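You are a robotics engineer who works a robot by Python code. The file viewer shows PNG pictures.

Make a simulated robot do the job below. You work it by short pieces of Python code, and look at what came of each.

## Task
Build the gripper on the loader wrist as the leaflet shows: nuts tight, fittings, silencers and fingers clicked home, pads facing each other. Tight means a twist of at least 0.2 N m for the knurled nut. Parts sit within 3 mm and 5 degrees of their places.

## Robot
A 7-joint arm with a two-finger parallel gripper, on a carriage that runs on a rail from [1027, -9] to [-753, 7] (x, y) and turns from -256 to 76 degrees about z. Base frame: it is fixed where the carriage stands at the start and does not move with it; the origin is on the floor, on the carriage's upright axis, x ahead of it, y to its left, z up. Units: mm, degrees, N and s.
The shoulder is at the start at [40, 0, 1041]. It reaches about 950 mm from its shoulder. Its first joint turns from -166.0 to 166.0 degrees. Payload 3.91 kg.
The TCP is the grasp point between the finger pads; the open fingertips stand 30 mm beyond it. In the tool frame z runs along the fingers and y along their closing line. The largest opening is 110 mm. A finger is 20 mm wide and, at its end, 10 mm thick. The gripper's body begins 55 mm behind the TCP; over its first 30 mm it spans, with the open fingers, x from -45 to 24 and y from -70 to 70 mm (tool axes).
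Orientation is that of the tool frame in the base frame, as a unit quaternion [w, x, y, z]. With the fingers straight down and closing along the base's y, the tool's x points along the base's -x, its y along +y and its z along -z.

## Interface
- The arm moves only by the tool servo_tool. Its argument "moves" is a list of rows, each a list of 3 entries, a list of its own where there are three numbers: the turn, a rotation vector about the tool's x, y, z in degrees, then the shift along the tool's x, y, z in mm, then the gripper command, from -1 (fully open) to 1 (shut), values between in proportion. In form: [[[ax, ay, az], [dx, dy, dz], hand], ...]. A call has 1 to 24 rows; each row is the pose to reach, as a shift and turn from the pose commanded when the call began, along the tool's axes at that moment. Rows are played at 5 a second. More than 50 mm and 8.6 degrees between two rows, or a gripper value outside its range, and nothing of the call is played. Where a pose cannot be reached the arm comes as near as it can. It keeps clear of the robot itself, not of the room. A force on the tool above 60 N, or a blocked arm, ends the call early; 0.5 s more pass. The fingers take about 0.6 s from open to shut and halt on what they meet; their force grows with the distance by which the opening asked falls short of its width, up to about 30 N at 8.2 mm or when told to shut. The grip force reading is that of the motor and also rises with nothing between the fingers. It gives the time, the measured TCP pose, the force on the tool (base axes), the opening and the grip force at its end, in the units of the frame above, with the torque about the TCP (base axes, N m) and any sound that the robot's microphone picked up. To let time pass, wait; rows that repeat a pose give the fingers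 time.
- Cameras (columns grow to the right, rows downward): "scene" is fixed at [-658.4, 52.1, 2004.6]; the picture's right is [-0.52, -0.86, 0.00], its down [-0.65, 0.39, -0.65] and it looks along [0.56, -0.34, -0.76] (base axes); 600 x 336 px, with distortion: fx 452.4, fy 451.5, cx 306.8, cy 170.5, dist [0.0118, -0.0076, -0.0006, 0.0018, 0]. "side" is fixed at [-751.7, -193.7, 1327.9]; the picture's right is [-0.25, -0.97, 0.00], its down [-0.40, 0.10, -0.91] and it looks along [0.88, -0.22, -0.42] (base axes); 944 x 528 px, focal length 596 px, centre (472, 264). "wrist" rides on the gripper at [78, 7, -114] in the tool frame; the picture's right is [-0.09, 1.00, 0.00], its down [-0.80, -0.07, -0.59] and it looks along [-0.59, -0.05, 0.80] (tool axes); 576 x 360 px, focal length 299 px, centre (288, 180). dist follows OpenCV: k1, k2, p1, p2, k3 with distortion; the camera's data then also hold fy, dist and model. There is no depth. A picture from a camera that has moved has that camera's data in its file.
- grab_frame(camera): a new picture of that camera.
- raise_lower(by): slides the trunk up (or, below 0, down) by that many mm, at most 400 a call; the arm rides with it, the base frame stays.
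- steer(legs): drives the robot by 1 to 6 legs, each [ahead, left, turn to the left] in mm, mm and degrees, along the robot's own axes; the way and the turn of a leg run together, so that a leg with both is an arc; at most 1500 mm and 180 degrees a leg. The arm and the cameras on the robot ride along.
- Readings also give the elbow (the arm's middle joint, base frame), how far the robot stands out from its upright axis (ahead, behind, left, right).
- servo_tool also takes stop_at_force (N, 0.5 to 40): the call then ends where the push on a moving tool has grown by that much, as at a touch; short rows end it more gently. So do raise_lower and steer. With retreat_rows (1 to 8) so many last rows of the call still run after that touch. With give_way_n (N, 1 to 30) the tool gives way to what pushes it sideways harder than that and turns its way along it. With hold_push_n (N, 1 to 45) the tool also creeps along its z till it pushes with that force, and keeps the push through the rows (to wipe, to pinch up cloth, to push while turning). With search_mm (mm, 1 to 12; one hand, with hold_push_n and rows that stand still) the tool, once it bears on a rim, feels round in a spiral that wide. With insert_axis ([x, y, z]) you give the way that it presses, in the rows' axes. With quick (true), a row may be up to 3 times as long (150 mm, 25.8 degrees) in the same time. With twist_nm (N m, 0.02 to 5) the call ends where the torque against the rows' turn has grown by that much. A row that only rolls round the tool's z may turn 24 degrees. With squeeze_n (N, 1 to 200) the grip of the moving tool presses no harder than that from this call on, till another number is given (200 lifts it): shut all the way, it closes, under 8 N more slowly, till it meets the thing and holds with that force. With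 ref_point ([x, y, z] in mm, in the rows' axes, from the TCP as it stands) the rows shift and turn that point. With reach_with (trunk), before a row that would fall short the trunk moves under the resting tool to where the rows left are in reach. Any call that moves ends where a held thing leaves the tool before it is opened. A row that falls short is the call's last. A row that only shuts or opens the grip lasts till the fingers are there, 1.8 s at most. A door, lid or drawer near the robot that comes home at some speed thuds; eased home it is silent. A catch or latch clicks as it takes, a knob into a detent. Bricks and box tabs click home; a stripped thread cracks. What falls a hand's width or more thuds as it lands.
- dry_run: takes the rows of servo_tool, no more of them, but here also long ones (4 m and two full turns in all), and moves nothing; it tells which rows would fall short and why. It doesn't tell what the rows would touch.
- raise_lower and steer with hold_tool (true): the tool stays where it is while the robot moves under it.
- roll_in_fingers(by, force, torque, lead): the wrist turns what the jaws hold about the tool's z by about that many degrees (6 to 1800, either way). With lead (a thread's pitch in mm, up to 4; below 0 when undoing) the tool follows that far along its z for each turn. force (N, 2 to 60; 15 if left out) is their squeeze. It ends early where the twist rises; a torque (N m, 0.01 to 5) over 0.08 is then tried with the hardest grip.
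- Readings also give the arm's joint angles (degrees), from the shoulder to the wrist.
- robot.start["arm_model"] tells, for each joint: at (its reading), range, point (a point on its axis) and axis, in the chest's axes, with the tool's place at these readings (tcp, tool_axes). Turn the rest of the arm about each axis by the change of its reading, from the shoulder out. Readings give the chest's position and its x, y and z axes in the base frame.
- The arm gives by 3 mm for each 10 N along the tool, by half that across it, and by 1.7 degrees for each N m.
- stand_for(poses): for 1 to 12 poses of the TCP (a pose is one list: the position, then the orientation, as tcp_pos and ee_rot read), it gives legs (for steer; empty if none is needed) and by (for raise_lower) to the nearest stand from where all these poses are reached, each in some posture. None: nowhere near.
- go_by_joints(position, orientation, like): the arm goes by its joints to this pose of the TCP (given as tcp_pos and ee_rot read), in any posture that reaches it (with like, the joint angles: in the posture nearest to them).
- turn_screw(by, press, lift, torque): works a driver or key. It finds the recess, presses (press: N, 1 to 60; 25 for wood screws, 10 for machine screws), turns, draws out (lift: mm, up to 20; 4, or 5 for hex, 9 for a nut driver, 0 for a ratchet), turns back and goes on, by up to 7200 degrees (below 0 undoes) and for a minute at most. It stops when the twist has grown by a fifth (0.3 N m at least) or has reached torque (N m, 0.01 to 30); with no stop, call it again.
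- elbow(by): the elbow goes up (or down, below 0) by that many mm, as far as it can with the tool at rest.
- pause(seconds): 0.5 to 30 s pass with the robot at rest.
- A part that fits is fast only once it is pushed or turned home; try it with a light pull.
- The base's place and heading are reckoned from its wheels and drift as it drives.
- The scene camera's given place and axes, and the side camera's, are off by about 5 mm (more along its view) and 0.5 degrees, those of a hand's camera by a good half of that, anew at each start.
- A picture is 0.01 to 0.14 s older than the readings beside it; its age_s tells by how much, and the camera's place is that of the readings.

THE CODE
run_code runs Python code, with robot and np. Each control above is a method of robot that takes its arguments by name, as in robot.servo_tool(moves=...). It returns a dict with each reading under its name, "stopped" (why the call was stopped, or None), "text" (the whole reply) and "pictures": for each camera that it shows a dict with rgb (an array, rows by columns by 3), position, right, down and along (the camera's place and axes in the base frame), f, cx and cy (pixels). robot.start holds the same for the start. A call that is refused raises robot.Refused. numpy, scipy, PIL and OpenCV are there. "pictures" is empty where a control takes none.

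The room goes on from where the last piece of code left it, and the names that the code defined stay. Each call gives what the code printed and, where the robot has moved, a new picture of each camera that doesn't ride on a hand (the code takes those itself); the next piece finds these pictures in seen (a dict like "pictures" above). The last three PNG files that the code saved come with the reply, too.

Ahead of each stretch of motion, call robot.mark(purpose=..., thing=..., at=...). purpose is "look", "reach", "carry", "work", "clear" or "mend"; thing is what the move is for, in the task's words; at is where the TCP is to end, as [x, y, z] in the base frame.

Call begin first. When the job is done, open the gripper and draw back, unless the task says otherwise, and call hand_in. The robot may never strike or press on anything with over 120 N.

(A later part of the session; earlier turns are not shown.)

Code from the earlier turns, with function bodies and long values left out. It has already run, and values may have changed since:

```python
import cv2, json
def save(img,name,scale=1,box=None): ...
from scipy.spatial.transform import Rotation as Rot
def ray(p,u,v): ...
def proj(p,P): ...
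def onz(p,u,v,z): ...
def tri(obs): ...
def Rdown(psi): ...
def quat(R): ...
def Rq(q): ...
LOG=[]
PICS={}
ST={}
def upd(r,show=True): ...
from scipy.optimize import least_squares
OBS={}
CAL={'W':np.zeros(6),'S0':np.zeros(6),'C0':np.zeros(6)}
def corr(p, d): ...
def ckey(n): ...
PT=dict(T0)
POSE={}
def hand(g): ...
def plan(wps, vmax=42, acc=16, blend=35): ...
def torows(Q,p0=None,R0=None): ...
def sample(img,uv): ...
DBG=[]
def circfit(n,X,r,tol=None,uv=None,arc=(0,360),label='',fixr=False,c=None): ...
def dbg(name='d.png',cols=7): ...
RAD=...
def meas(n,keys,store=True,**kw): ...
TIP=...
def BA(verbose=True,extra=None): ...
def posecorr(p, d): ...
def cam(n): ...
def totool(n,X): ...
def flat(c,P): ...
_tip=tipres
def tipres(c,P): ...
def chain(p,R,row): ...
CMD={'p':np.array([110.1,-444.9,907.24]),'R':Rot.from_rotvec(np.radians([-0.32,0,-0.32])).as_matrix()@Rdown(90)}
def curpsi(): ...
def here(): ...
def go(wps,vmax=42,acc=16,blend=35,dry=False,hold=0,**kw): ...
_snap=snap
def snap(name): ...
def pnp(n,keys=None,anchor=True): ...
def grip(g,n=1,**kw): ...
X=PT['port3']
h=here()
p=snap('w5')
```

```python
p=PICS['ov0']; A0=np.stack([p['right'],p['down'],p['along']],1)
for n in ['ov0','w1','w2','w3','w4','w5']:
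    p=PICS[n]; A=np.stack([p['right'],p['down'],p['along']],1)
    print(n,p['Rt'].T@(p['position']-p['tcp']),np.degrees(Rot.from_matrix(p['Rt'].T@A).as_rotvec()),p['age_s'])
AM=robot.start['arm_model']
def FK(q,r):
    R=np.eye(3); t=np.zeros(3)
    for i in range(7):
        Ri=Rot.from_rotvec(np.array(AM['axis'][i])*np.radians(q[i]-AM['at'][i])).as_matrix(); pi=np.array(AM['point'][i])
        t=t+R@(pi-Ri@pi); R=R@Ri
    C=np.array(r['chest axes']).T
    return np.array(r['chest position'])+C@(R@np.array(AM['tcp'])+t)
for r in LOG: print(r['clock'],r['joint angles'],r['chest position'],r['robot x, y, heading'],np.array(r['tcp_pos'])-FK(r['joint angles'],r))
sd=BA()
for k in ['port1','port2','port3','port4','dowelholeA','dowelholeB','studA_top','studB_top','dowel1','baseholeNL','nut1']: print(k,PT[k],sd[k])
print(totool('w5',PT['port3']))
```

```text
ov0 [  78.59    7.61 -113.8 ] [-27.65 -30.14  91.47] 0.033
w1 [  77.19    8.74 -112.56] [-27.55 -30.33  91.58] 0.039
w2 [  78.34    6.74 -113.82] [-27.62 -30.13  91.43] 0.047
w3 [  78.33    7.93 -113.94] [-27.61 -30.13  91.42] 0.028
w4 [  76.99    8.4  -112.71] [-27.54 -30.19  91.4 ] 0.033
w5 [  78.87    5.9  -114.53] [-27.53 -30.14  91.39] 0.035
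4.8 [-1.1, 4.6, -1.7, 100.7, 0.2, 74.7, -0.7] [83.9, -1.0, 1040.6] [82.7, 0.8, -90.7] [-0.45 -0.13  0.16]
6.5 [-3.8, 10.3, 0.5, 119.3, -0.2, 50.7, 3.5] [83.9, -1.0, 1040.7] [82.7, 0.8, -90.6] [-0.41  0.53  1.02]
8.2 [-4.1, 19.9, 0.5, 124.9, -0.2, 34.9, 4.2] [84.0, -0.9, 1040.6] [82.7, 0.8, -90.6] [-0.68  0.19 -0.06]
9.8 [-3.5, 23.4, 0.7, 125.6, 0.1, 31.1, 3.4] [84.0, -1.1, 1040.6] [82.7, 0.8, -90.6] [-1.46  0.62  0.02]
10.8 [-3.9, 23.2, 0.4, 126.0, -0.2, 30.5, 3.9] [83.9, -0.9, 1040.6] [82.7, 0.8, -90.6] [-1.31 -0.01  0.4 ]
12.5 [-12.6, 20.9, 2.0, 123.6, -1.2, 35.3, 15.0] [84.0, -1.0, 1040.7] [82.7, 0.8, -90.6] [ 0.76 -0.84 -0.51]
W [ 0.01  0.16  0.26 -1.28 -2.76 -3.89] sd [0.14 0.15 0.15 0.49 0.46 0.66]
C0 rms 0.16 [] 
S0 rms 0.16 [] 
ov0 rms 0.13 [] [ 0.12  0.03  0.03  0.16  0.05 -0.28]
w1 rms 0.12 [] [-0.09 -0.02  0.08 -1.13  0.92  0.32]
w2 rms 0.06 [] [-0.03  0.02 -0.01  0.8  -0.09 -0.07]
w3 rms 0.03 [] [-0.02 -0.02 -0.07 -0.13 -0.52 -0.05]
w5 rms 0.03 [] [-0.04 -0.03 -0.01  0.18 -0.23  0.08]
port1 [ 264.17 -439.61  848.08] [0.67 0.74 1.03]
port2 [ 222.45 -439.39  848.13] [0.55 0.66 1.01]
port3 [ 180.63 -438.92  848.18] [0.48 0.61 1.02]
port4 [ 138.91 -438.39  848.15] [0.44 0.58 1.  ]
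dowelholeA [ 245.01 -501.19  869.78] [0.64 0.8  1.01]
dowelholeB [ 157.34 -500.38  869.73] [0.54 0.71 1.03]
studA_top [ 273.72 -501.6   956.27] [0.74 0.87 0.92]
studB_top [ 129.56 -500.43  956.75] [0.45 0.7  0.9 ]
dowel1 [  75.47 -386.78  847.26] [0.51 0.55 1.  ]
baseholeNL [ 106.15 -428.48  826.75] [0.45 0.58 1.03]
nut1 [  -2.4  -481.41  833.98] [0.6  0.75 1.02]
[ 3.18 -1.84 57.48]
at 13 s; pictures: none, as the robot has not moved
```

```python
M0=np.array([78.05,7.3,-113.7]); AT0=Rot.from_rotvec(np.radians([-27.58,-30.16,91.44])).as_matrix()
def fixpic(p):
    if 'rawpos' not in p:
        p['rawpos']=p['position'].copy(); p['read']=p['tcp'].copy(); p['rawA']=np.stack([p['right'],p['down'],p['along']],1); p['readR']=p['Rt'].copy()
    U,_,Vt=np.linalg.svd(p['rawA']@AT0.T+p['readR']); p['Rt']=U@Vt
    p['pictcp']=p['rawpos']-p['Rt']@M0
    p['tcp']=(p['read']+p['pictcp'])/2
    p['position']=p['tcp']+p['Rt']@M0; p['right'],p['down'],p['along']=(p['Rt']@AT0).T
for n in PICS:
    if ckey(n)=='W': fixpic(PICS[n])
_snap2=snap
def snap(name):
    p=_snap2(name); fixpic(p); return p
TIP+=[('w2',(225+335/10,85+472/10),1,-1),('w2',(225+884/10,85+426/10),1,1),('w2',(225+385/10,85+735/10),-1,-1),('w3',(225+352/10,85+472/10),1,-1),('w3',(225+873/10,85+426/10),1,1),('w3',(225+398/10,85+745/10),-1,-1)]
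PSIG=np.array([.08]*3+[.5]*3)
sd=BA(); print(_tip(CAL,None).reshape(-1,2)*0.8)
PICS['w1']['cmd']=np.array([108.15,-446.1,1004.74]); PICS['w2']['cmd']=np.array([110.1,-444.9,907.24]); PICS['ov0']['cmd']=np.array([74.75,-466.5,1152.74])
for n in ['ov0','w1','w2','w3','w5']:
    p=PICS[n]; t=cam(n)['tcp']; print(n,'true',t,'true-read',t-p['read'],'true-pic',t-p['pictcp'],'true-cmd',t-p['cmd'])
for k in ['port1','port2','port3','port4','dowelholeA','dowelholeB','studA_top','studB_top','dowel1','baseholeNL','nut1']: print(k,PT[k],sd[k])
print('port3 in tool',totool('w5',PT['port3']))
def toolcam():
    q={'position':M0,'right':AT0[:,0],'down':AT0[:,1],'along':AT0[:,2],'f':299.3,'cx':288.,'cy':180.}
    return corr(q,CAL['W'])
def tcam(n):
    q=toolcam(); q['rgb']=PICS[n]['rgb']; return q
zt=totool('w3',PT['fit1']); print(zt)
print(circfit('w5',[0.5,0,zt[2]],7.8,tol=1.2,arc=(110,250),c=tcam('w5')))
print(circfit('w5',[0.5,0,zt[2]],3.6,tol=1.0,c=tcam('w5')))
print(circfit('w3',[0.5,1,zt[2]],7.8,tol=1.2,arc=(110,250),c=tcam('w3')))
dbg()
```

```text
W [ 0.04  0.13  0.26 -0.43 -2.65 -3.57] sd [0.11 0.13 0.13 0.39 0.35 0.66]
C0 rms 0.16 [] 
S0 rms 0.16 [] 
ov0 rms 0.14 [] [ 0.07 -0.02  0.02  0.27  0.19  0.04]
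w1 rms 0.12 [] [-0.07  0.01 -0.   -0.74  0.13 -0.03]
w2 rms 0.06 [] [-0.   -0.    0.01  0.55 -0.04 -0.13]
w3 rms 0.04 [] [-0.   -0.02 -0.04  0.2  -0.43 -0.12]
w5 rms 0.03 [] [ 0.    0.02  0.01 -0.34  0.13  0.25]
[[-1.04 -0.23]
 [-0.66 -1.14]
 [ 0.48 -0.53]
 [ 0.36 -0.01]
 [ 0.65 -0.38]
 [ 0.56 -0.08]
 [-1.39  0.57]
 [ 1.4  -0.25]
 [-1.66  0.04]
 [ 1.    1.86]
 [ 0.53 -0.32]
 [-1.4   0.11]
 [ 0.47  0.8 ]]
ov0 true [  75.05 -465.96 1153.1 ] true-read [0.45 0.44 0.1 ] true-pic [ 0.09 -0.06 -0.02] true-cmd [0.3  0.54 0.36]
w1 true [ 108.48 -445.53 1002.92] true-read [-0.12 -0.33 -0.58] true-pic [-1.36  0.58  0.51] true-cmd [ 0.33  0.57 -1.82]
w2 true [ 111.09 -444.    907.53] true-read [ 0.29  0.1  -0.07] true-pic [ 0.8  -0.18 -0.19] true-cmd [0.99 0.9  0.29]
w3 true [ 108.45 -442.98  880.2 ] true-read [ 0.55 -0.28 -0.  ] true-pic [-0.14 -0.57 -0.24] true-cmd [0.87 0.32 0.37]
w5 true [ 181.05 -440.94  906.24] true-read [-1.05  0.56  0.64] true-pic [ 0.36 -0.31 -0.15] true-cmd [ 0.64 -1.2   0.77]
port1 [ 265.23 -440.14  847.23] [0.54 0.63 0.91]
port2 [ 223.42 -439.92  847.26] [0.43 0.56 0.89]
port3 [ 181.49 -439.44  847.32] [0.37 0.52 0.9 ]
port4 [ 139.67 -438.91  847.28] [0.34 0.49 0.88]
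dowelholeA [ 245.98 -501.86  868.96] [0.52 0.68 0.9 ]
dowelholeB [ 158.12 -501.02  868.92] [0.46 0.6  0.92]
studA_top [ 274.62 -502.26  955.81] [0.63 0.76 0.85]
studB_top [ 130.27 -501.05  956.29] [0.36 0.6  0.85]
dowel1 [  76.05 -387.15  846.44] [0.4  0.46 0.89]
baseholeNL [ 106.81 -428.94  825.87] [0.35 0.49 0.91]
nut1 [  -1.98 -481.93  833.22] [0.49 0.65 0.89]
port3 in tool [ 1.81  0.31 58.92]
[-0.17  1.14 23.26]
(array([-0.44,  0.01, 23.26]), np.float64(7.72120326510246), array([287.36, 151.57]), np.float64(0.06671393986090868))
(array([-0.07, -0.24, 23.26]), np.float64(3.1232719261803394), array([286.84, 151.01]), np.float64(0.07402679422444147))
(array([-0.2 ,  1.04, 23.26]), np.float64(8.10029302625887), array([289.25, 151.04]), np.float64(0.05007888936388216))
at 13 s; pictures: d.png
```

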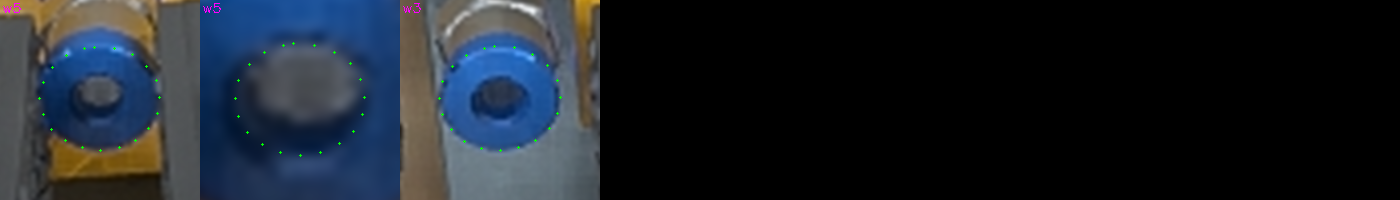

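```python
ST['bias']=cam('w5')['tcp']-PICS['w5']['cmd']
X=PT['port3']; zb=54.3
robot.mark(purpose='carry',thing='fitting',at=[float(X[0]),float(X[1]),float(X[2]+zb-7)])
go([(X[0],X[1]+0.2,X[2]+zb+2,90,0),(X[0],X[1]+0.2,X[2]+zb-8,90,0)],vmax=2.5,blend=1,stop_at_force=4)
p=snap('w6'); save(p['rgb'],'b.png',10,(225,85,365,195))
meas('w6',['port1','port2','port4','baseholeNL','dowel1']); DBG.clear()
pnp('w6',anchor=False)
print(totool('w6',PT['port3']))
```

```text
t 13.8 tcp [ 182.9 -438.5  900.5] psi 89.84 tilt 0.36 F [0.5, 0.4, -0.9] T [-0.03, 0.0, 0.0] gap 14.4 gf 29.2 stop: stopped in row 4: the force on the tool changed by as much as was asked; the commanded pose now lies on the row's line, as far along as the tool got
   | joints allow a turn about the tool's z of: [220.0, -240.0]
   | stopped in row 4: the force on the tool changed by as much as was asked; the commanded pose now lies on the row's line, as far along as the tool got
   (re-anchored on reading)
   rows 6 read-cmd [ 0.64 -1.2   0.77] rot [-0.32 -0.16 -0.16]
w6 port1 [ 265.47 -439.94  847.23] r 4.34 e 0.07 d [0.24 0.2 ]
w6 port2 [ 223.82 -439.72  847.26] r 10.81 e 0.05 d [0.4 0.2]
w6 port4 [ 140.44 -438.65  847.28] r 4.39 e 0.07 d [0.77 0.26]
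w6 baseholeNL [ 107.6  -428.82  825.87] r 4.92 e 0.07 d [0.8  0.13]
w6 dowel1 [  77.08 -387.12  846.44] r 3.85 e 0.13 d [1.03 0.03]
w6 true [ 181.98 -438.34  902.19] true-read [-0.53  0.1   0.68] [0.02 0.01 0.01] true-cmd [-0.28 -1.04  2.46] [-0.3  -0.13 -0.11] rms 0.03 []
[-0.81 -0.61 54.88]
at 14 s; pictures: scene, side, b.png
```

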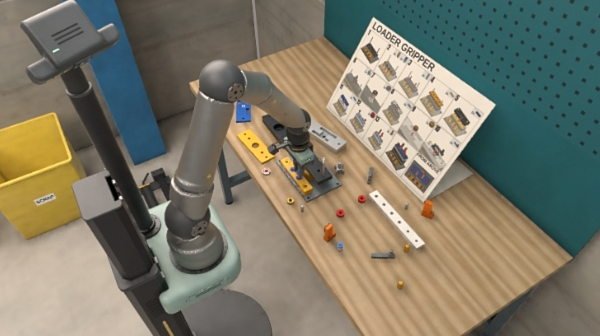

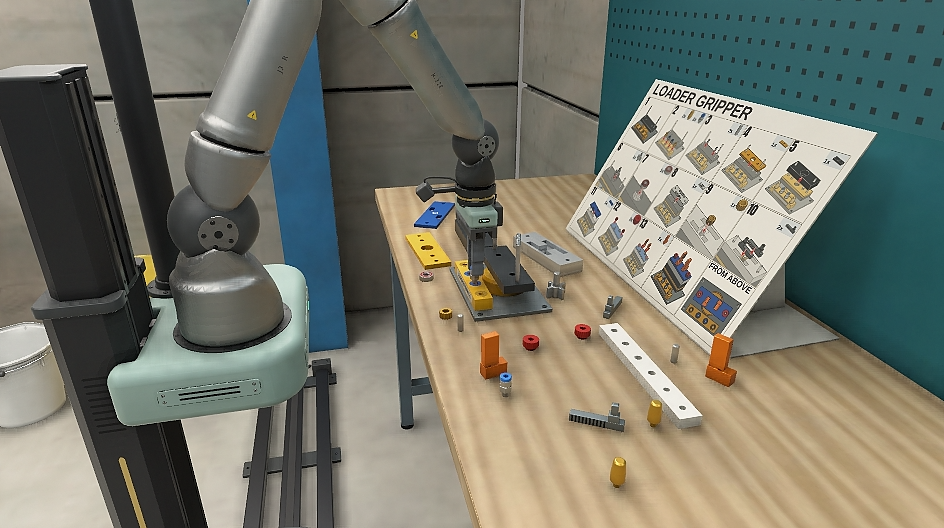

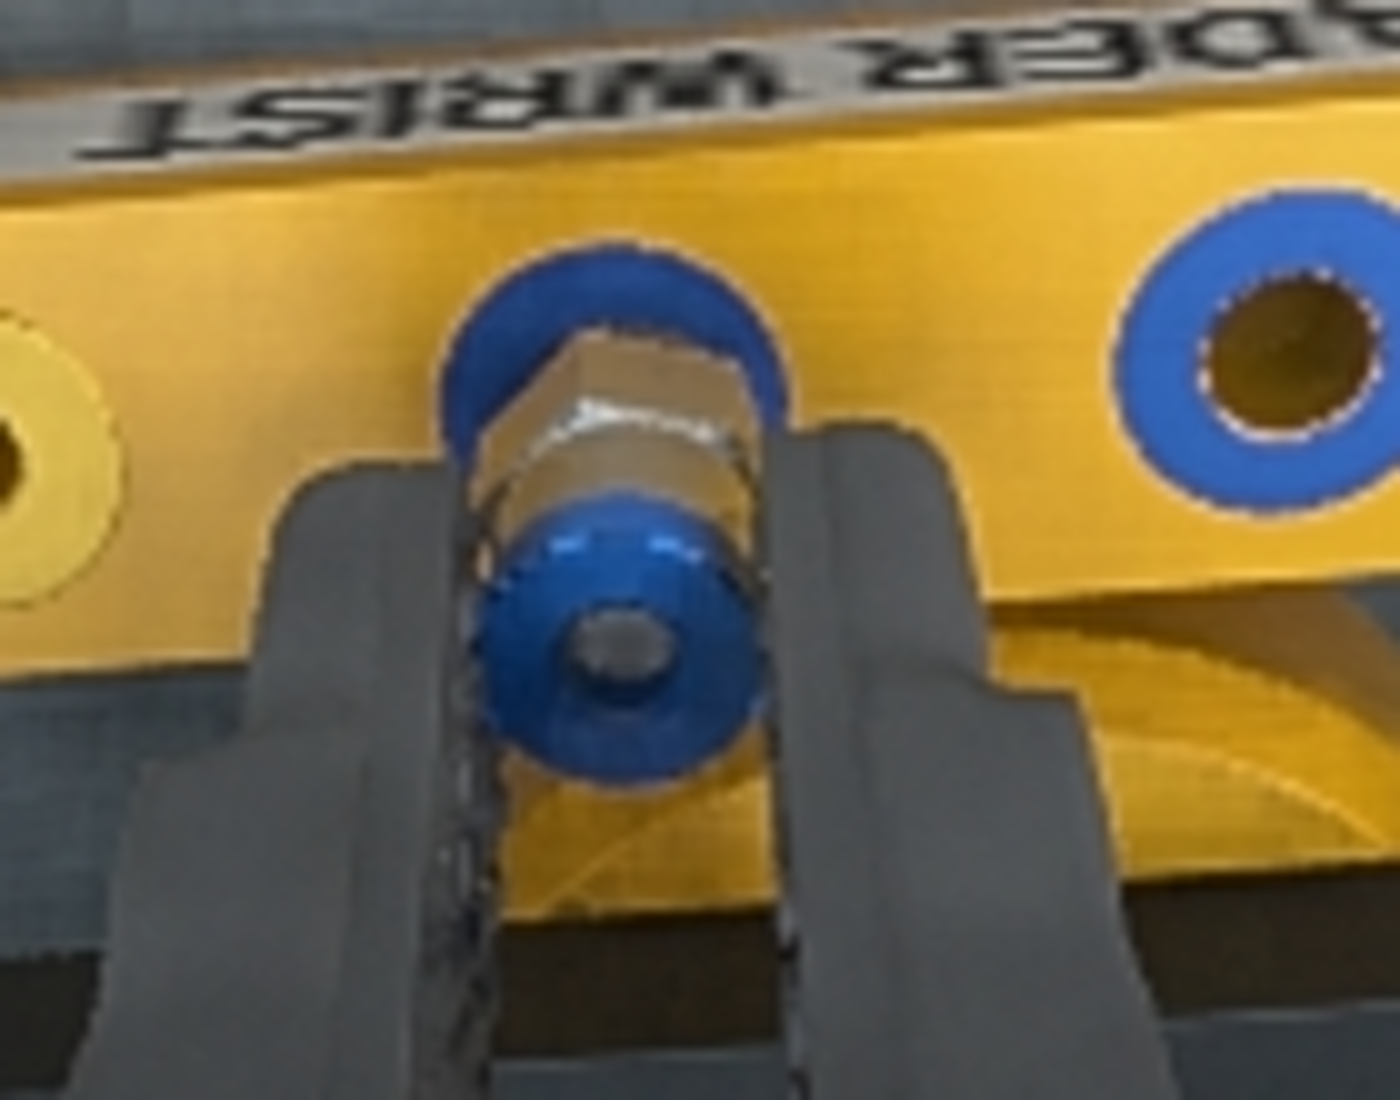

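```python
CMD['p']=np.array([X[0]-0.64,X[1]+0.2+1.2,902.19-0.5]); ST['bias']=cam('w6')['tcp']-CMD['p']; print(ST['bias'])
def go(wps,vmax=42,acc=16,blend=35,dry=False,hold=0,**kw):
    keep=ST['p']; ST['p']=here(); Q=plan(wps,vmax,acc,blend); ST['p']=keep
    if hold: Q=np.vstack([Q]+[Q[-1:]]*hold)
    if dry:
        print(len(Q),'rows'); print(Q.round(1)); 
        print(robot.dry_run(moves=torows(Q[np.unique(np.linspace(0,len(Q)-1,min(24,len(Q))).round().astype(int))],here(),CMD['R']))['text']); return
    for part in np.array_split(Q,int(np.ceil(len(Q)/24))):
        r=play(torows(part,here(),CMD['R']),**kw); ST['psi']=part[-1][3]
        if r['stopped']: break
    return r
import re
def play(rows,**kw):
    p0,R0=CMD['p'].copy(),CMD['R'].copy()
    r=robot.servo_tool(moves=rows,**kw); upd(r); ST['g']=(1-rows[-1][2])*55
    CMD['p'],CMD['R']=chain(p0,R0,rows[-1])
    m=re.search(r'in row (\d+)',r['stopped'] or '')
    if m:
        i=min(int(m.group(1)),len(rows))-1; a=p0 if i==0 else chain(p0,R0,rows[i-1])[0]; b,CMD['R']=chain(p0,R0,rows[i]); ST['g']=(1-rows[i][2])*55
        d=b-a; L=np.linalg.norm(d)
        CMD['p']=a+d*((ST['p']-ST['bias']-a)@d)/L**2 if L>1e-6 else a
    if 'hold_push_n' in kw:
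        F=np.array(r['contact_force']); CMD['p']=ST['p']-ST['bias']-F*np.array([.15,.15,.3])
    print('   rows',len(rows),'read-cmd',(ST['p']-CMD['p']).round(2),'rot',np.degrees(Rot.from_matrix(ST['R']@CMD['R'].T).as_rotvec()).round(2))
    return r
def rel(dx=0,dy=0,dz=0,g=None,n=1,**kw):
    g=ST['g'] if g is None else g
    return play([[[0,0,0],[dx*(i+1)/n,dy*(i+1)/n,dz*(i+1)/n],hand(g)] for i in range(n)],**kw)
def press(f,search=None,n=3,**kw):
    if search: kw['search_mm']=search
    return play([[[0,0,0],[0,0,0],hand(ST['g'])]]*n,hold_push_n=f,**kw)
robot.mark(purpose='work',thing='fitting',at=[float(X[0]),float(X[1]),894])
rel(-0.6,-0.6,0.3)
press(20,search=2)
p=snap('w7'); save(p['rgb'],'b.png',10,(225,85,365,195))
meas('w7',['port1','port2','port4','baseholeNL','dowel1']); DBG.clear()
pnp('w7',anchor=False)
print(totool('w7',PT['port3']))
```

```text
[ 1.12 -0.3   0.5 ]
t 14.2 tcp [ 181.4 -437.7  901.9] psi 89.84 tilt 0.36 F [0.5, 0.0, -0.1] T [-0.02, -0.04, 0.03] gap 14.4 gf 29.5 stop: None
   | joints allow a turn about the tool's z of: [220.0, -240.0]
   rows 1 read-cmd [1.15 0.94 0.51] rot [-0.32 -0.16 -0.16]
t 16.8 tcp [ 182.4 -439.9  892.1] psi 89.84 tilt 0.47 F [-0.2, 0.0, 0.0] T [-0.09, -0.03, -0.02] gap 14.1 gf 30.1 stop: stopped in row 3: it sank and bears again, or is held from two sides; the commanded pose is now the measured one
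   | mean force: [0.15, -1.01, 6.07]
   | joints allow a turn about the tool's z of: [220.0, -240.0]
   | the tool went since the first touch: [0.9, -0.5, -2.0]
   | heard: snap
   | stopped in row 3: it sank and bears again, or is held from two sides; the commanded pose is now the measured one
   rows 3 read-cmd [ 1.09 -0.3   0.5 ] rot [-0.24  0.41 -0.16]
w7 port1 [ 265.27 -440.45  847.23] r 4.38 e 0.07 d [ 0.04 -0.32]
w7 port2 [ 223.51 -440.34  847.26] r 10.86 e 0.07 d [ 0.09 -0.42]
w7 port4 [ 139.85 -439.44  847.28] r 4.45 e 0.08 d [ 0.18 -0.53]
w7 baseholeNL [ 106.87 -429.48  825.87] r 5.01 e 0.08 d [ 0.06 -0.54]
w7 dowel1 [  76.14 -387.76  846.44] r 3.86 e 0.14 d [ 0.09 -0.61]
w7 true [ 181.69 -439.37  891.41] true-read [-0.16  0.51  0.1 ] [-0.   -0.04 -0.05] true-cmd [ 0.38  0.23 -0.19] [-0.27  0.35 -0.15] rms 0.04 []
[ 0.14  0.07 44.09]
at 17 s; pictures: scene, side, b.png
```

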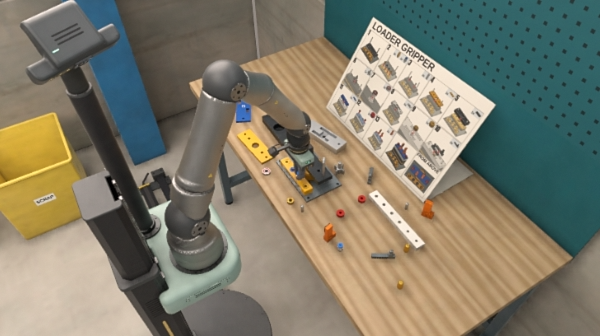

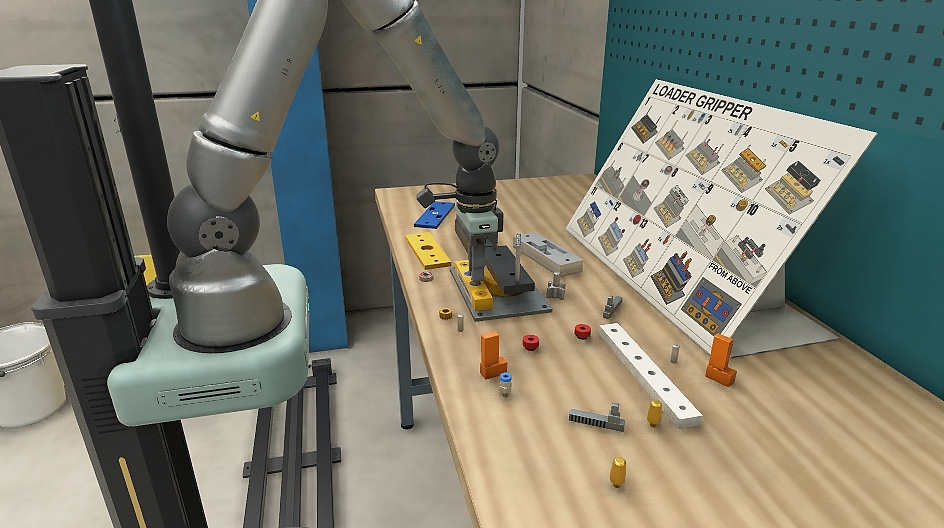

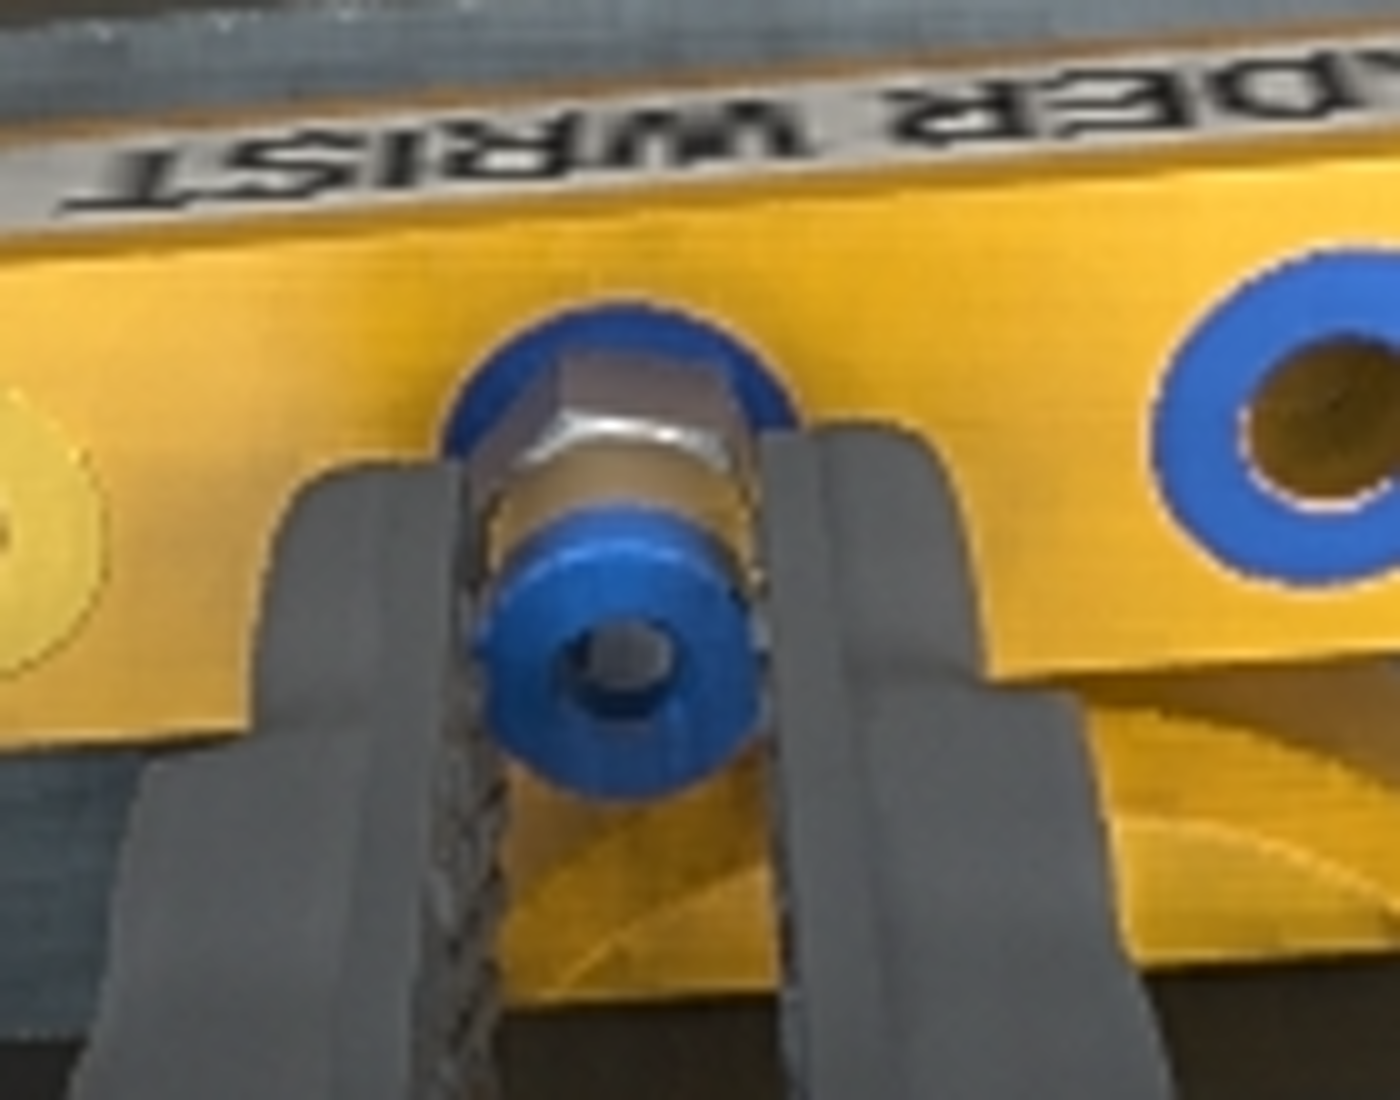

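```python
ST['bias']=np.array([0.5,0.2,0.2]); CMD['p']=cam('w7')['tcp']-ST['bias']; CMD['R']=cam('w7')['Rt']
r=rel(0,0,-3,n=3,stop_at_force=4)
for k in ['fit2','sil1','sil2']: print(k,PT[k])
# finger 1 and neighbours, from the side and wrist pictures
c=cam('w1')
for nm,uv in [('a',(107,82)),('b',(163,163)),('c',(140,72)),('d',(195,150))]: print(nm,onz(c,uv[0]/2.5,uv[1]/2.5,885))
for nm,uv in [('foot',(263,36)),('foot',(319,135))]: print(nm,onz(c,uv[0]/2.5,uv[1]/2.5,819.5))
print(tri([(cam('S0'),390+400/4,190+576/4),(cam('C0'),220+655/6,80+875/6)]))
```

```text
t 17.8 tcp [ 182.4 -439.9  892.1] psi 89.84 tilt 0.47 F [-1.1, 0.9, 0.2] T [0.03, 0.01, -0.04] gap 14.1 gf 30.4 stop: stopped in row 3: the force on the tool changed by as much as was asked; the commanded pose now lies on the row's line, as far along as the tool got
   | joints allow a turn about the tool's z of: [220.0, -240.0]
   | stopped in row 3: the force on the tool changed by as much as was asked; the commanded pose now lies on the row's line, as far along as the tool got
   rows 3 read-cmd [ 1.21 -0.33  0.2 ] rot [ 0.03  0.06 -0.01]
fit2 [-108.34 -407.84  849.37]
sil1 [-215.15 -573.41  853.82]
sil2 [-297.62 -481.41  853.94]
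a [ -60.53 -389.8   885.  ]
b [ -56.36 -412.46  885.  ]
c [ -49.84 -388.15  885.  ]
d [ -44.91 -409.69  885.  ]
foot [ -47.07 -387.79  819.5 ]
foot [ -40.68 -421.44  819.5 ]
(array([ -53.82, -401.42,  885.27]), [array([ 0.7, -0.3]), array([-0.3,  0.2])])
at 18 s; pictures: scene, side
```

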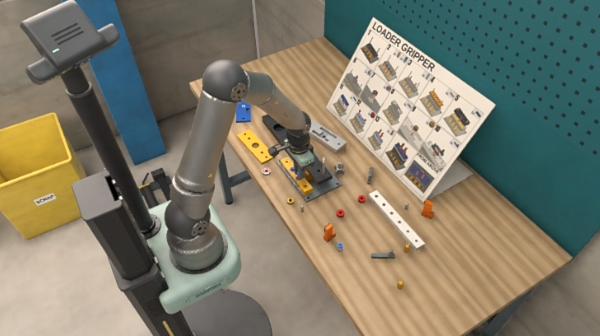

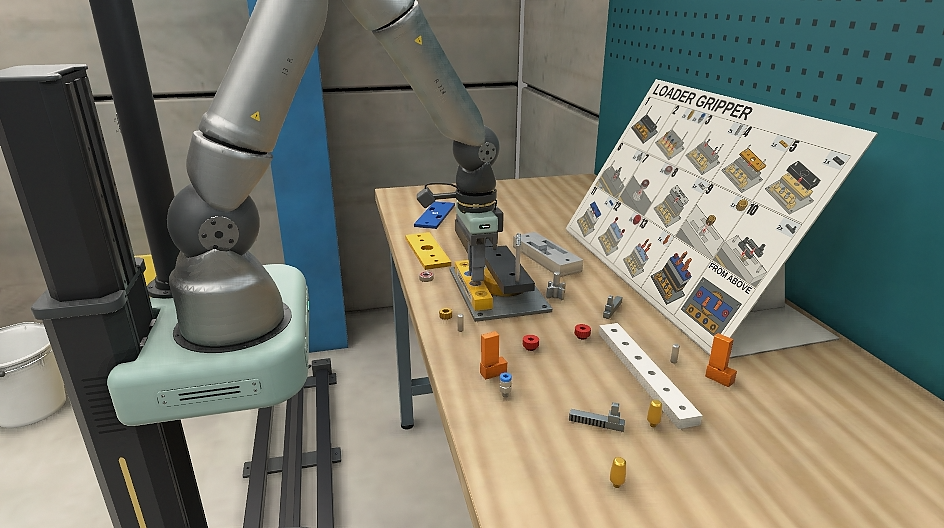

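```python
h=here()
robot.mark(purpose='clear',thing='fitting',at=[float(h[0]),float(h[1]),935])
grip(28)
X=PT['fit2']
robot.mark(purpose='reach',thing='second fitting',at=[float(X[0]),float(X[1]),float(X[2]+21)])
go([(h[0],h[1],942,90,28),(X[0],X[1],942,90,28),(X[0],X[1],X[2]+42,90,28)],blend=25)
p=snap('w8'); save(p['rgb'],'a.png',2.5)
RAD['fit2']=8.0
meas('w8',['fit2'],arc=(150,390),tol=1.6)
meas('w8',['nut1','dowel1','baseholeNL','port4'])
pnp('w8',keys=['nut1','dowel1','baseholeNL','port4'],anchor=False)
dbg()
```

```text
t 18.4 tcp [ 182.5 -439.9  892.2] psi 89.84 tilt 0.47 F [0.1, 0.6, 0.6] T [-0.01, -0.01, 0.02] gap 28.3 gf 0.1 stop: None
   | mean force: [-0.4, 0.03, -0.24]
   | joints allow a turn about the tool's z of: [220.0, -240.0]
t 21.3 tcp [-107.9 -408.7  891.4] psi 89.84 tilt 0.32 F [0.2, 0.8, 1.4] T [0.01, 0.04, 0.0] gap 28.3 gf 0.1 stop: None
   | joints allow a turn about the tool's z of: [260.0, -200.0]
   rows 12 read-cmd [ 0.94 -0.66  0.23] rot [-0.   -0.32 -0.16]
w8 fit2 [-107.94 -407.7   849.37] r 8.02 e 0.05 d [0.4  0.15]
w8 nut1 [  -1.48 -481.96  833.22] r 4.38 e 0.15 d [ 0.5  -0.04]
w8 dowel1 [  75.34 -387.91  846.44] r 3.18 e 0.41 d [-0.71 -0.76]
w8 baseholeNL [ 107.09 -429.13  825.87] r 5.66 e 0.65 d [ 0.29 -0.19]
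w8 port4 [ 140.11 -437.7   847.28] r 1.55 e 0.40 d [0.44 1.21]
w8 true [-107.6  -405.17  893.73] true-read [0.24 3.48 2.46] [-0.02  0.55 -0.86] true-cmd [1.24 2.88 2.56] [-0.01  0.26 -1.05] rms 0.62 [('dowel1', [0.1, -0.6]), ('port4', [-0.9, 1.3])]
at 21 s; pictures: scene, side, a.png, d.png
```

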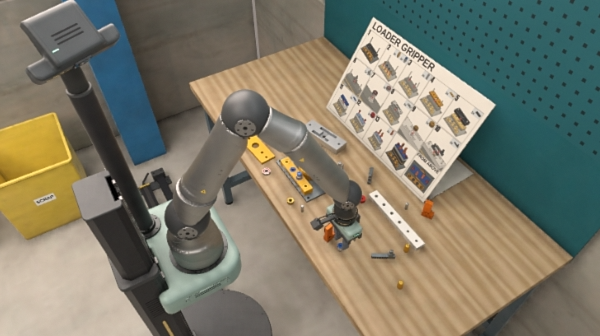

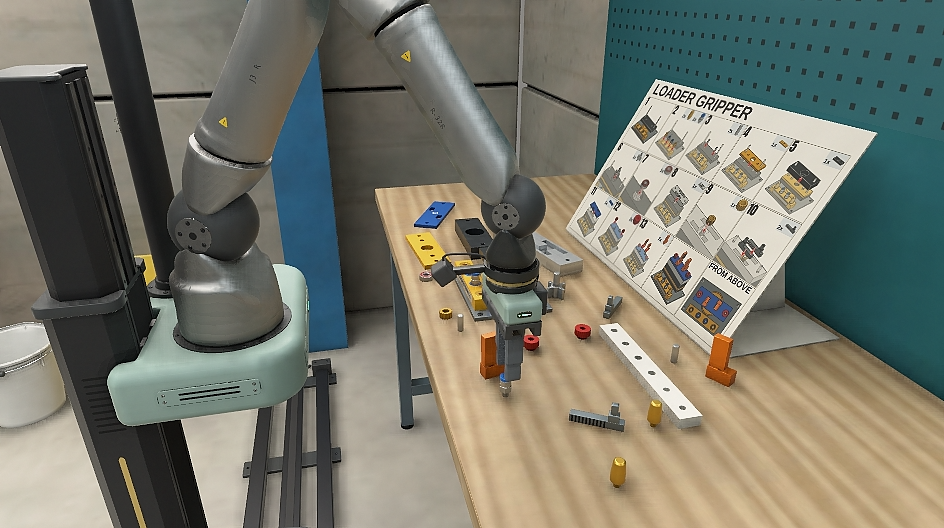

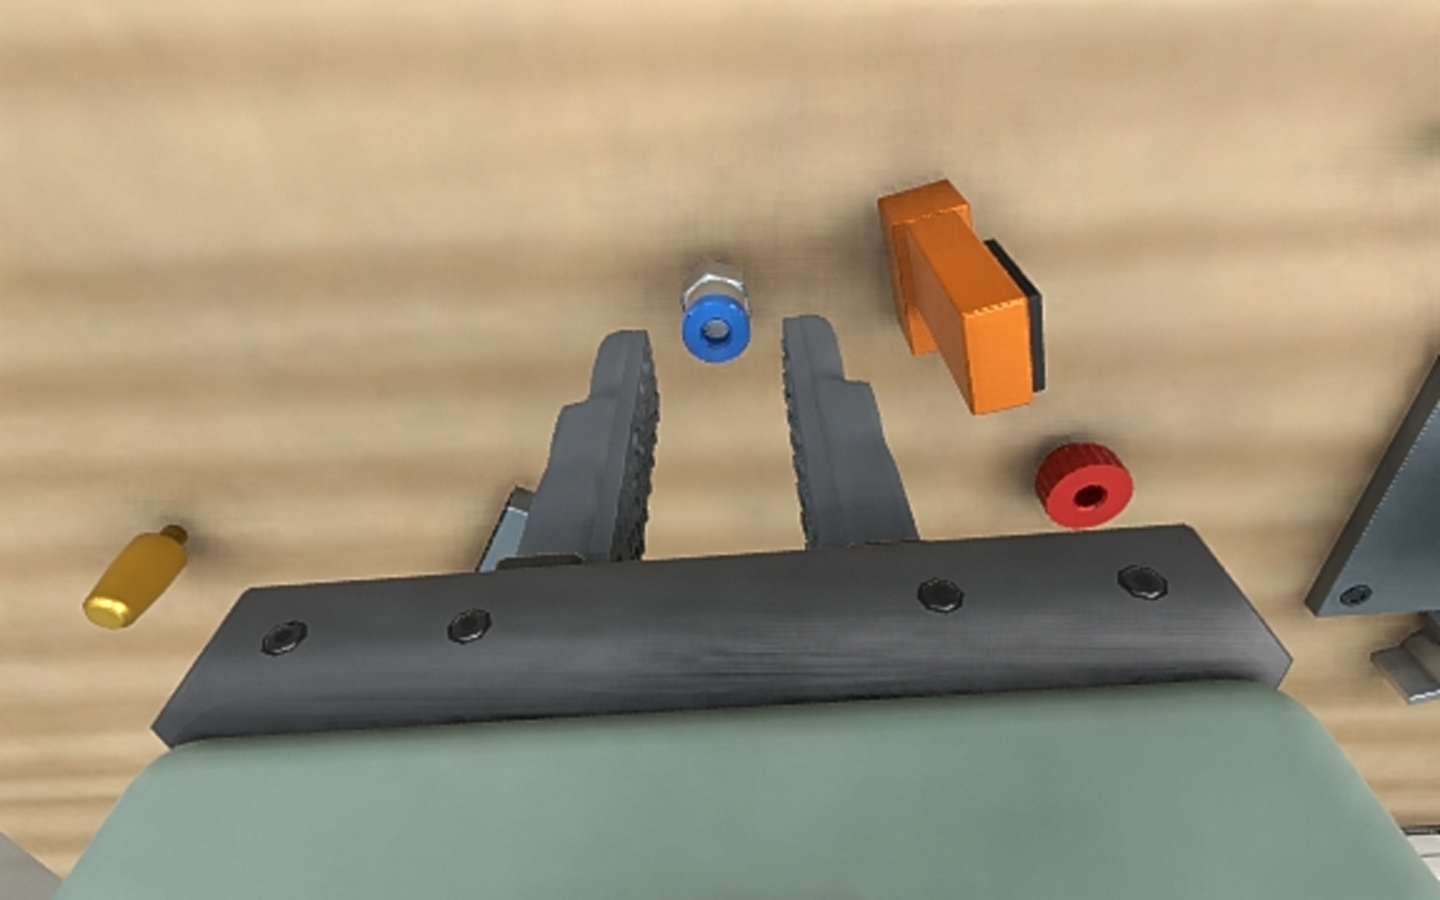

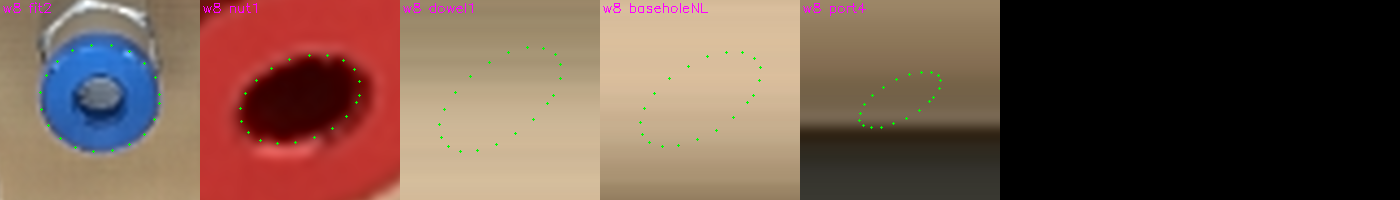

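```python
for k in ['dowel1','baseholeNL','port4']: del OBS[('w8',k)]
POSE.pop('w8')
def visible(n,X,r):
    c=cam(n); P=np.array(X)+r*1.3*np.array([[1,0,0],[-1,0,0],[0,1,0],[0,-1,0],[0,0,0]]); uv=proj(c,P)
    if ((P-c['position'])@c['along']).min()<20: return False
    if uv[:,0].min()<2 or uv[:,0].max()>574 or uv[:,1].min()<2 or uv[:,1].max()>358: return False
    m=np.zeros((360,576),np.uint8)
    cv2.fillPoly(m,[np.array([[97,233],[476,207],[520,262],[576,360],[15,360],[58,290]])],1)
    tc=toolcam(); g=PICS[n]['gap']/2
    for s in (-1,1):
        V=[[x,s*(g+y),z] for x in (-10,10) for y,z in ((0,30),(10,30),(0,-50),(19,-50),(16,0))]
        cv2.fillConvexPoly(m,cv2.convexHull(proj(tc,V).round().astype(np.int32)),1)
    return not m[uv[:,1].astype(int),uv[:,0].astype(int)].any()
LM=['port1','port2','port4','baseholeNL','baseholeNR','dowelholeA','dowelholeB','nut1','nut2','dowel1','wh1','wh6','blk_h1','blk_h2','gry_h1','gry_h2','yel_h1','yel_h2','yel_c']
RAD.update(dowel1=3.9,nut1=4.35,nut2=4.35,wh1=5.1,wh6=4.25,blk_h1=4.5,blk_h2=4.5,yel_h1=4.5,yel_h2=4.5,gry_h1=4.3,gry_h2=4.3,port2=10.85,port3=10.85,port1=4.37,port4=4.37)
def auto(n,keys=None,anchor=False,show=False,skip=()):
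    got=[]
    for k in (keys or LM):
        if k in skip or not visible(n,PT[k],RAD[k]): continue
        X,r,uvc,e=circfit(n,PT[k],RAD[k],label=k,tol=min(0.45*RAD[k],2.6))
        ok=e<0.2 and abs(r-RAD[k])<0.45
        if ok: OBS[(n,k)]=tuple(uvc); got.append(k)
        else: print('   rejected',k,'r %.2f e %.2f'%(r,e))
    if not show: DBG.clear()
    print('   used',got)
    return pnp(n,anchor=anchor) if any(nn==n for nn,_ in OBS) else cam(n)
auto('w8',anchor=True)
t=totool('w8',PT['fit2']); Xt=circfit('w8',t,8.0,tol=1.2,arc=(110,250),c=tcam('w8'),fixr=True); print(t,Xt); DBG.clear()
X=PT['fit2']
go([(X[0],X[1],X[2]+35,90,28),(X[0],X[1],X[2]+21.5,90,28)],vmax=12,blend=3)
p=snap('w9'); save(p['rgb'],'b.png',10,(225,85,365,195))
meas('w9',['fit2'],arc=(150,390),tol=1.6); auto('w9'); print(totool('w9',PT['fit2']))
```

```text
used ['baseholeNR', 'nut1']
w8 true [-108.25 -408.84  891.11] true-read [-0.41 -0.2  -0.16] [-0.   -0.01 -0.  ] true-cmd [ 0.59 -0.8  -0.06] [ 0.02 -0.3  -0.19] rms 0.06 []
[ 0.99 -0.32 41.74] (array([ 1.  , -0.31, 41.74]), 8.0, array([286.52, 133.12]), np.float64(0.03564488137891919))
t 22.2 tcp [-108.5 -406.2  871.4] psi 89.84 tilt 0.32 F [-0.2, -0.3, 0.6] T [-0.01, -0.03, -0.01] gap 28.3 gf 0.1 stop: None
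   | joints allow a turn about the tool's z of: [260.0, -200.0]
   rows 3 read-cmd [0.44 0.84 0.46] rot [-0.   -0.32 -0.16]
w9 fit2 [-108.41 -407.45  849.37] r 8.07 e 0.07 d [-0.07  0.39]
   rejected baseholeNR r 5.34 e 0.34
   used []
w9 true [-108.26 -406.75  870.88] true-read [ 0.08 -0.28  0.17] [-0. -0.  0.] true-cmd [ 0.67  0.29 -0.05] [-0.05 -0.31 -0.14] rms 0.00 []
[-1.07 -0.19 21.51]
at 22 s; pictures: scene, side, b.png
```

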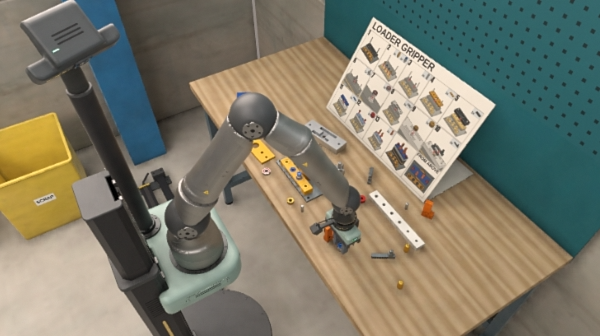

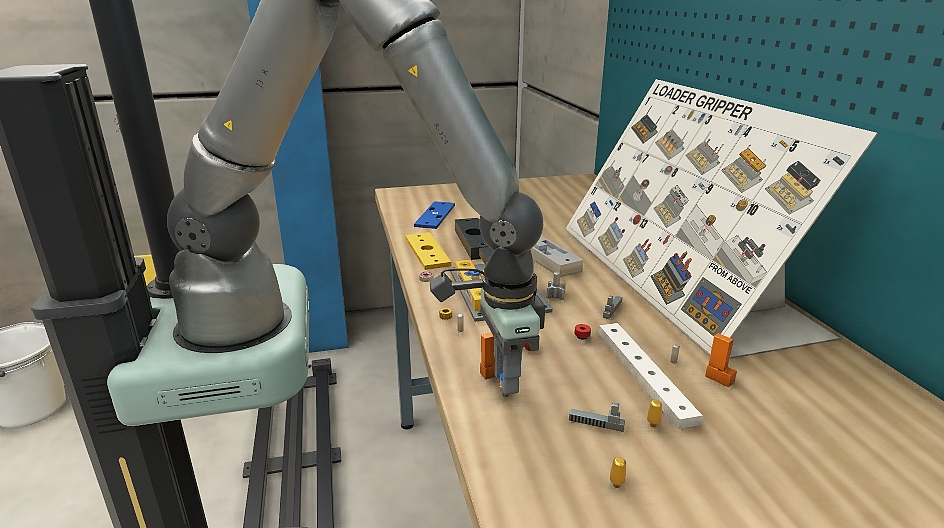

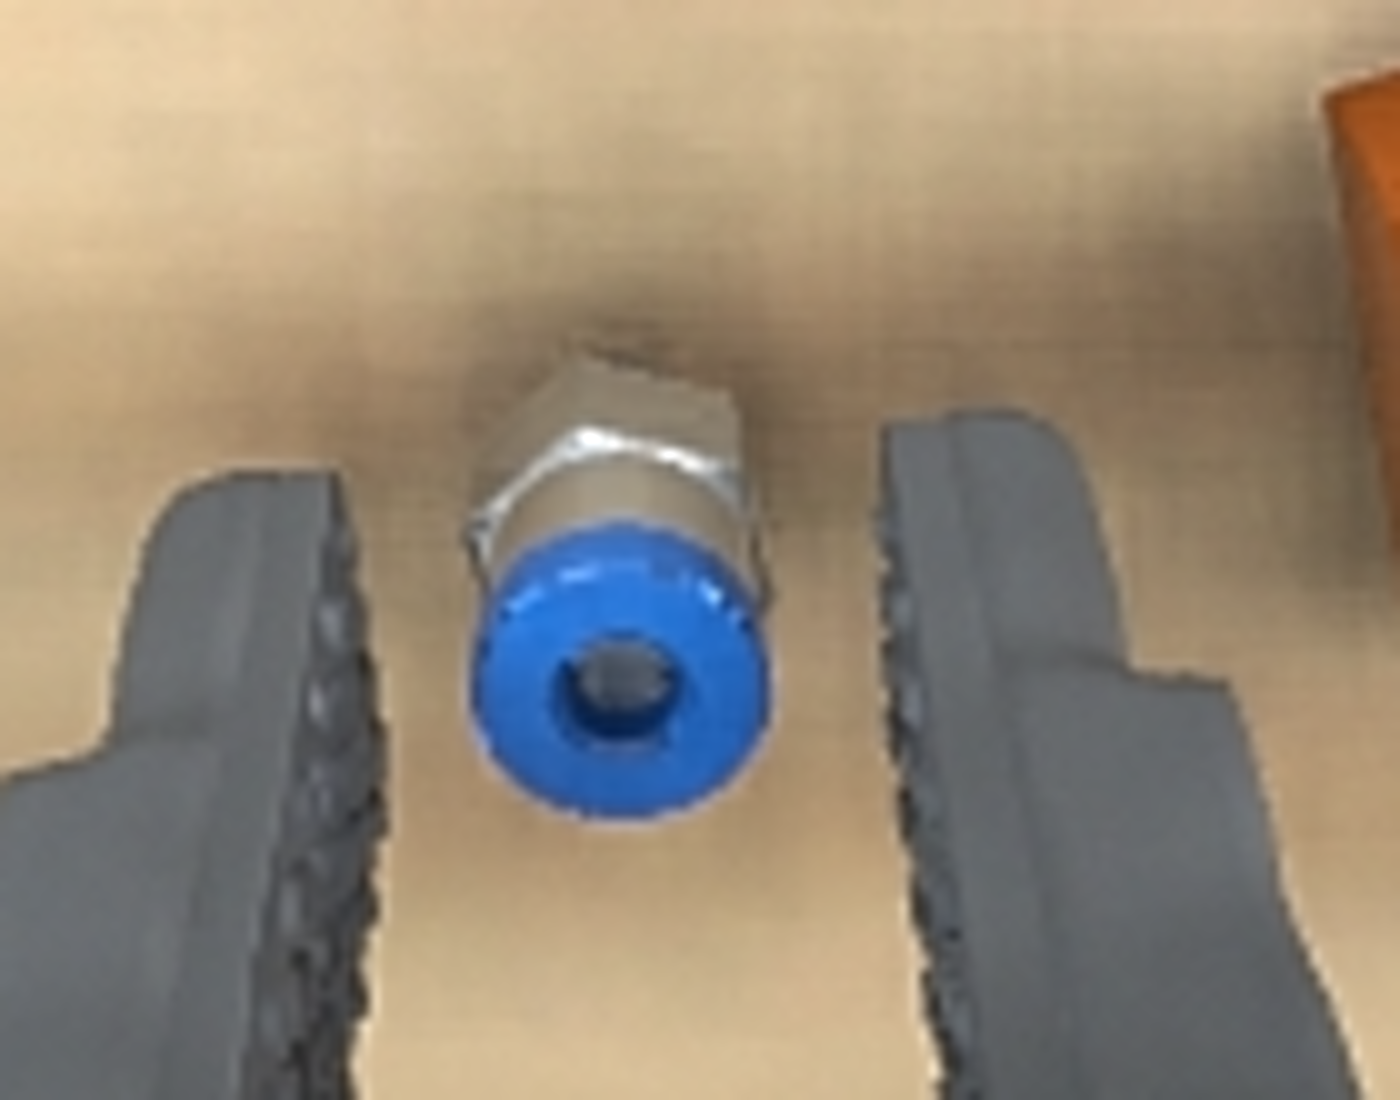

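```python
B0=np.array([0.7,0.2,0.1]); ST['bias']=B0.copy()
grip(0)
h=here(); X=PT['port2']; zb=52.5
robot.mark(purpose='carry',thing='second fitting',at=[float(X[0]),float(X[1]+1),float(X[2]+zb-10)])
go([(h[0],h[1],962,90,0),(X[0],X[1]+1.07,955,90,0),(X[0],X[1]+1.07,X[2]+zb+14,90,0,25),(X[0],X[1]+1.07,X[2]+zb+3,90,0,6)],blend=22)
p=snap('w10'); save(p['rgb'],'b.png',10,(225,85,365,195))
auto('w10'); print('port',totool('w10',PT['port2']))
print(circfit('w10',[-1,0,21.5],7.8,tol=1.0,arc=(110,250),c=tcam('w10'),fixr=True)); DBG.clear()
```

```text
t 22.7 tcp [-108.4 -406.2  871.4] psi 89.84 tilt 0.32 F [0.4, 0.2, 0.6] T [-0.02, -0.02, -0.01] gap 14.9 gf 29.7 stop: None
   | mean force: [0.09, 0.31, 0.46]
   | joints allow a turn about the tool's z of: [260.0, -200.0]
t 26.2 tcp [ 221.9 -440.1  902.9] psi 89.84 tilt 0.32 F [0.4, -0.1, -0.3] T [0.03, -0.04, 0.01] gap 14.9 gf 30.9 stop: None
   | joints allow a turn about the tool's z of: [210.0, -250.0]
   rows 15 read-cmd [-0.82 -1.05  0.24] rot [-0.   -0.32 -0.16]
   used ['port1', 'port2', 'port4', 'baseholeNL', 'blk_h2', 'yel_h2']
w10 true [ 221.22 -440.31  902.9 ] true-read [-0.66 -0.47  0.11] [ 0.23 -0.11 -0.  ] true-cmd [-1.51 -1.26  0.24] [ 0.21 -0.45 -0.16] rms 0.20 []
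port [ 0.2   1.77 55.66]
(array([-1.49, -0.09, 21.5 ]), 7.8, array([287.36, 154.99]), np.float64(0.07114148916089258))
at 26 s; pictures: scene, side, b.png
```

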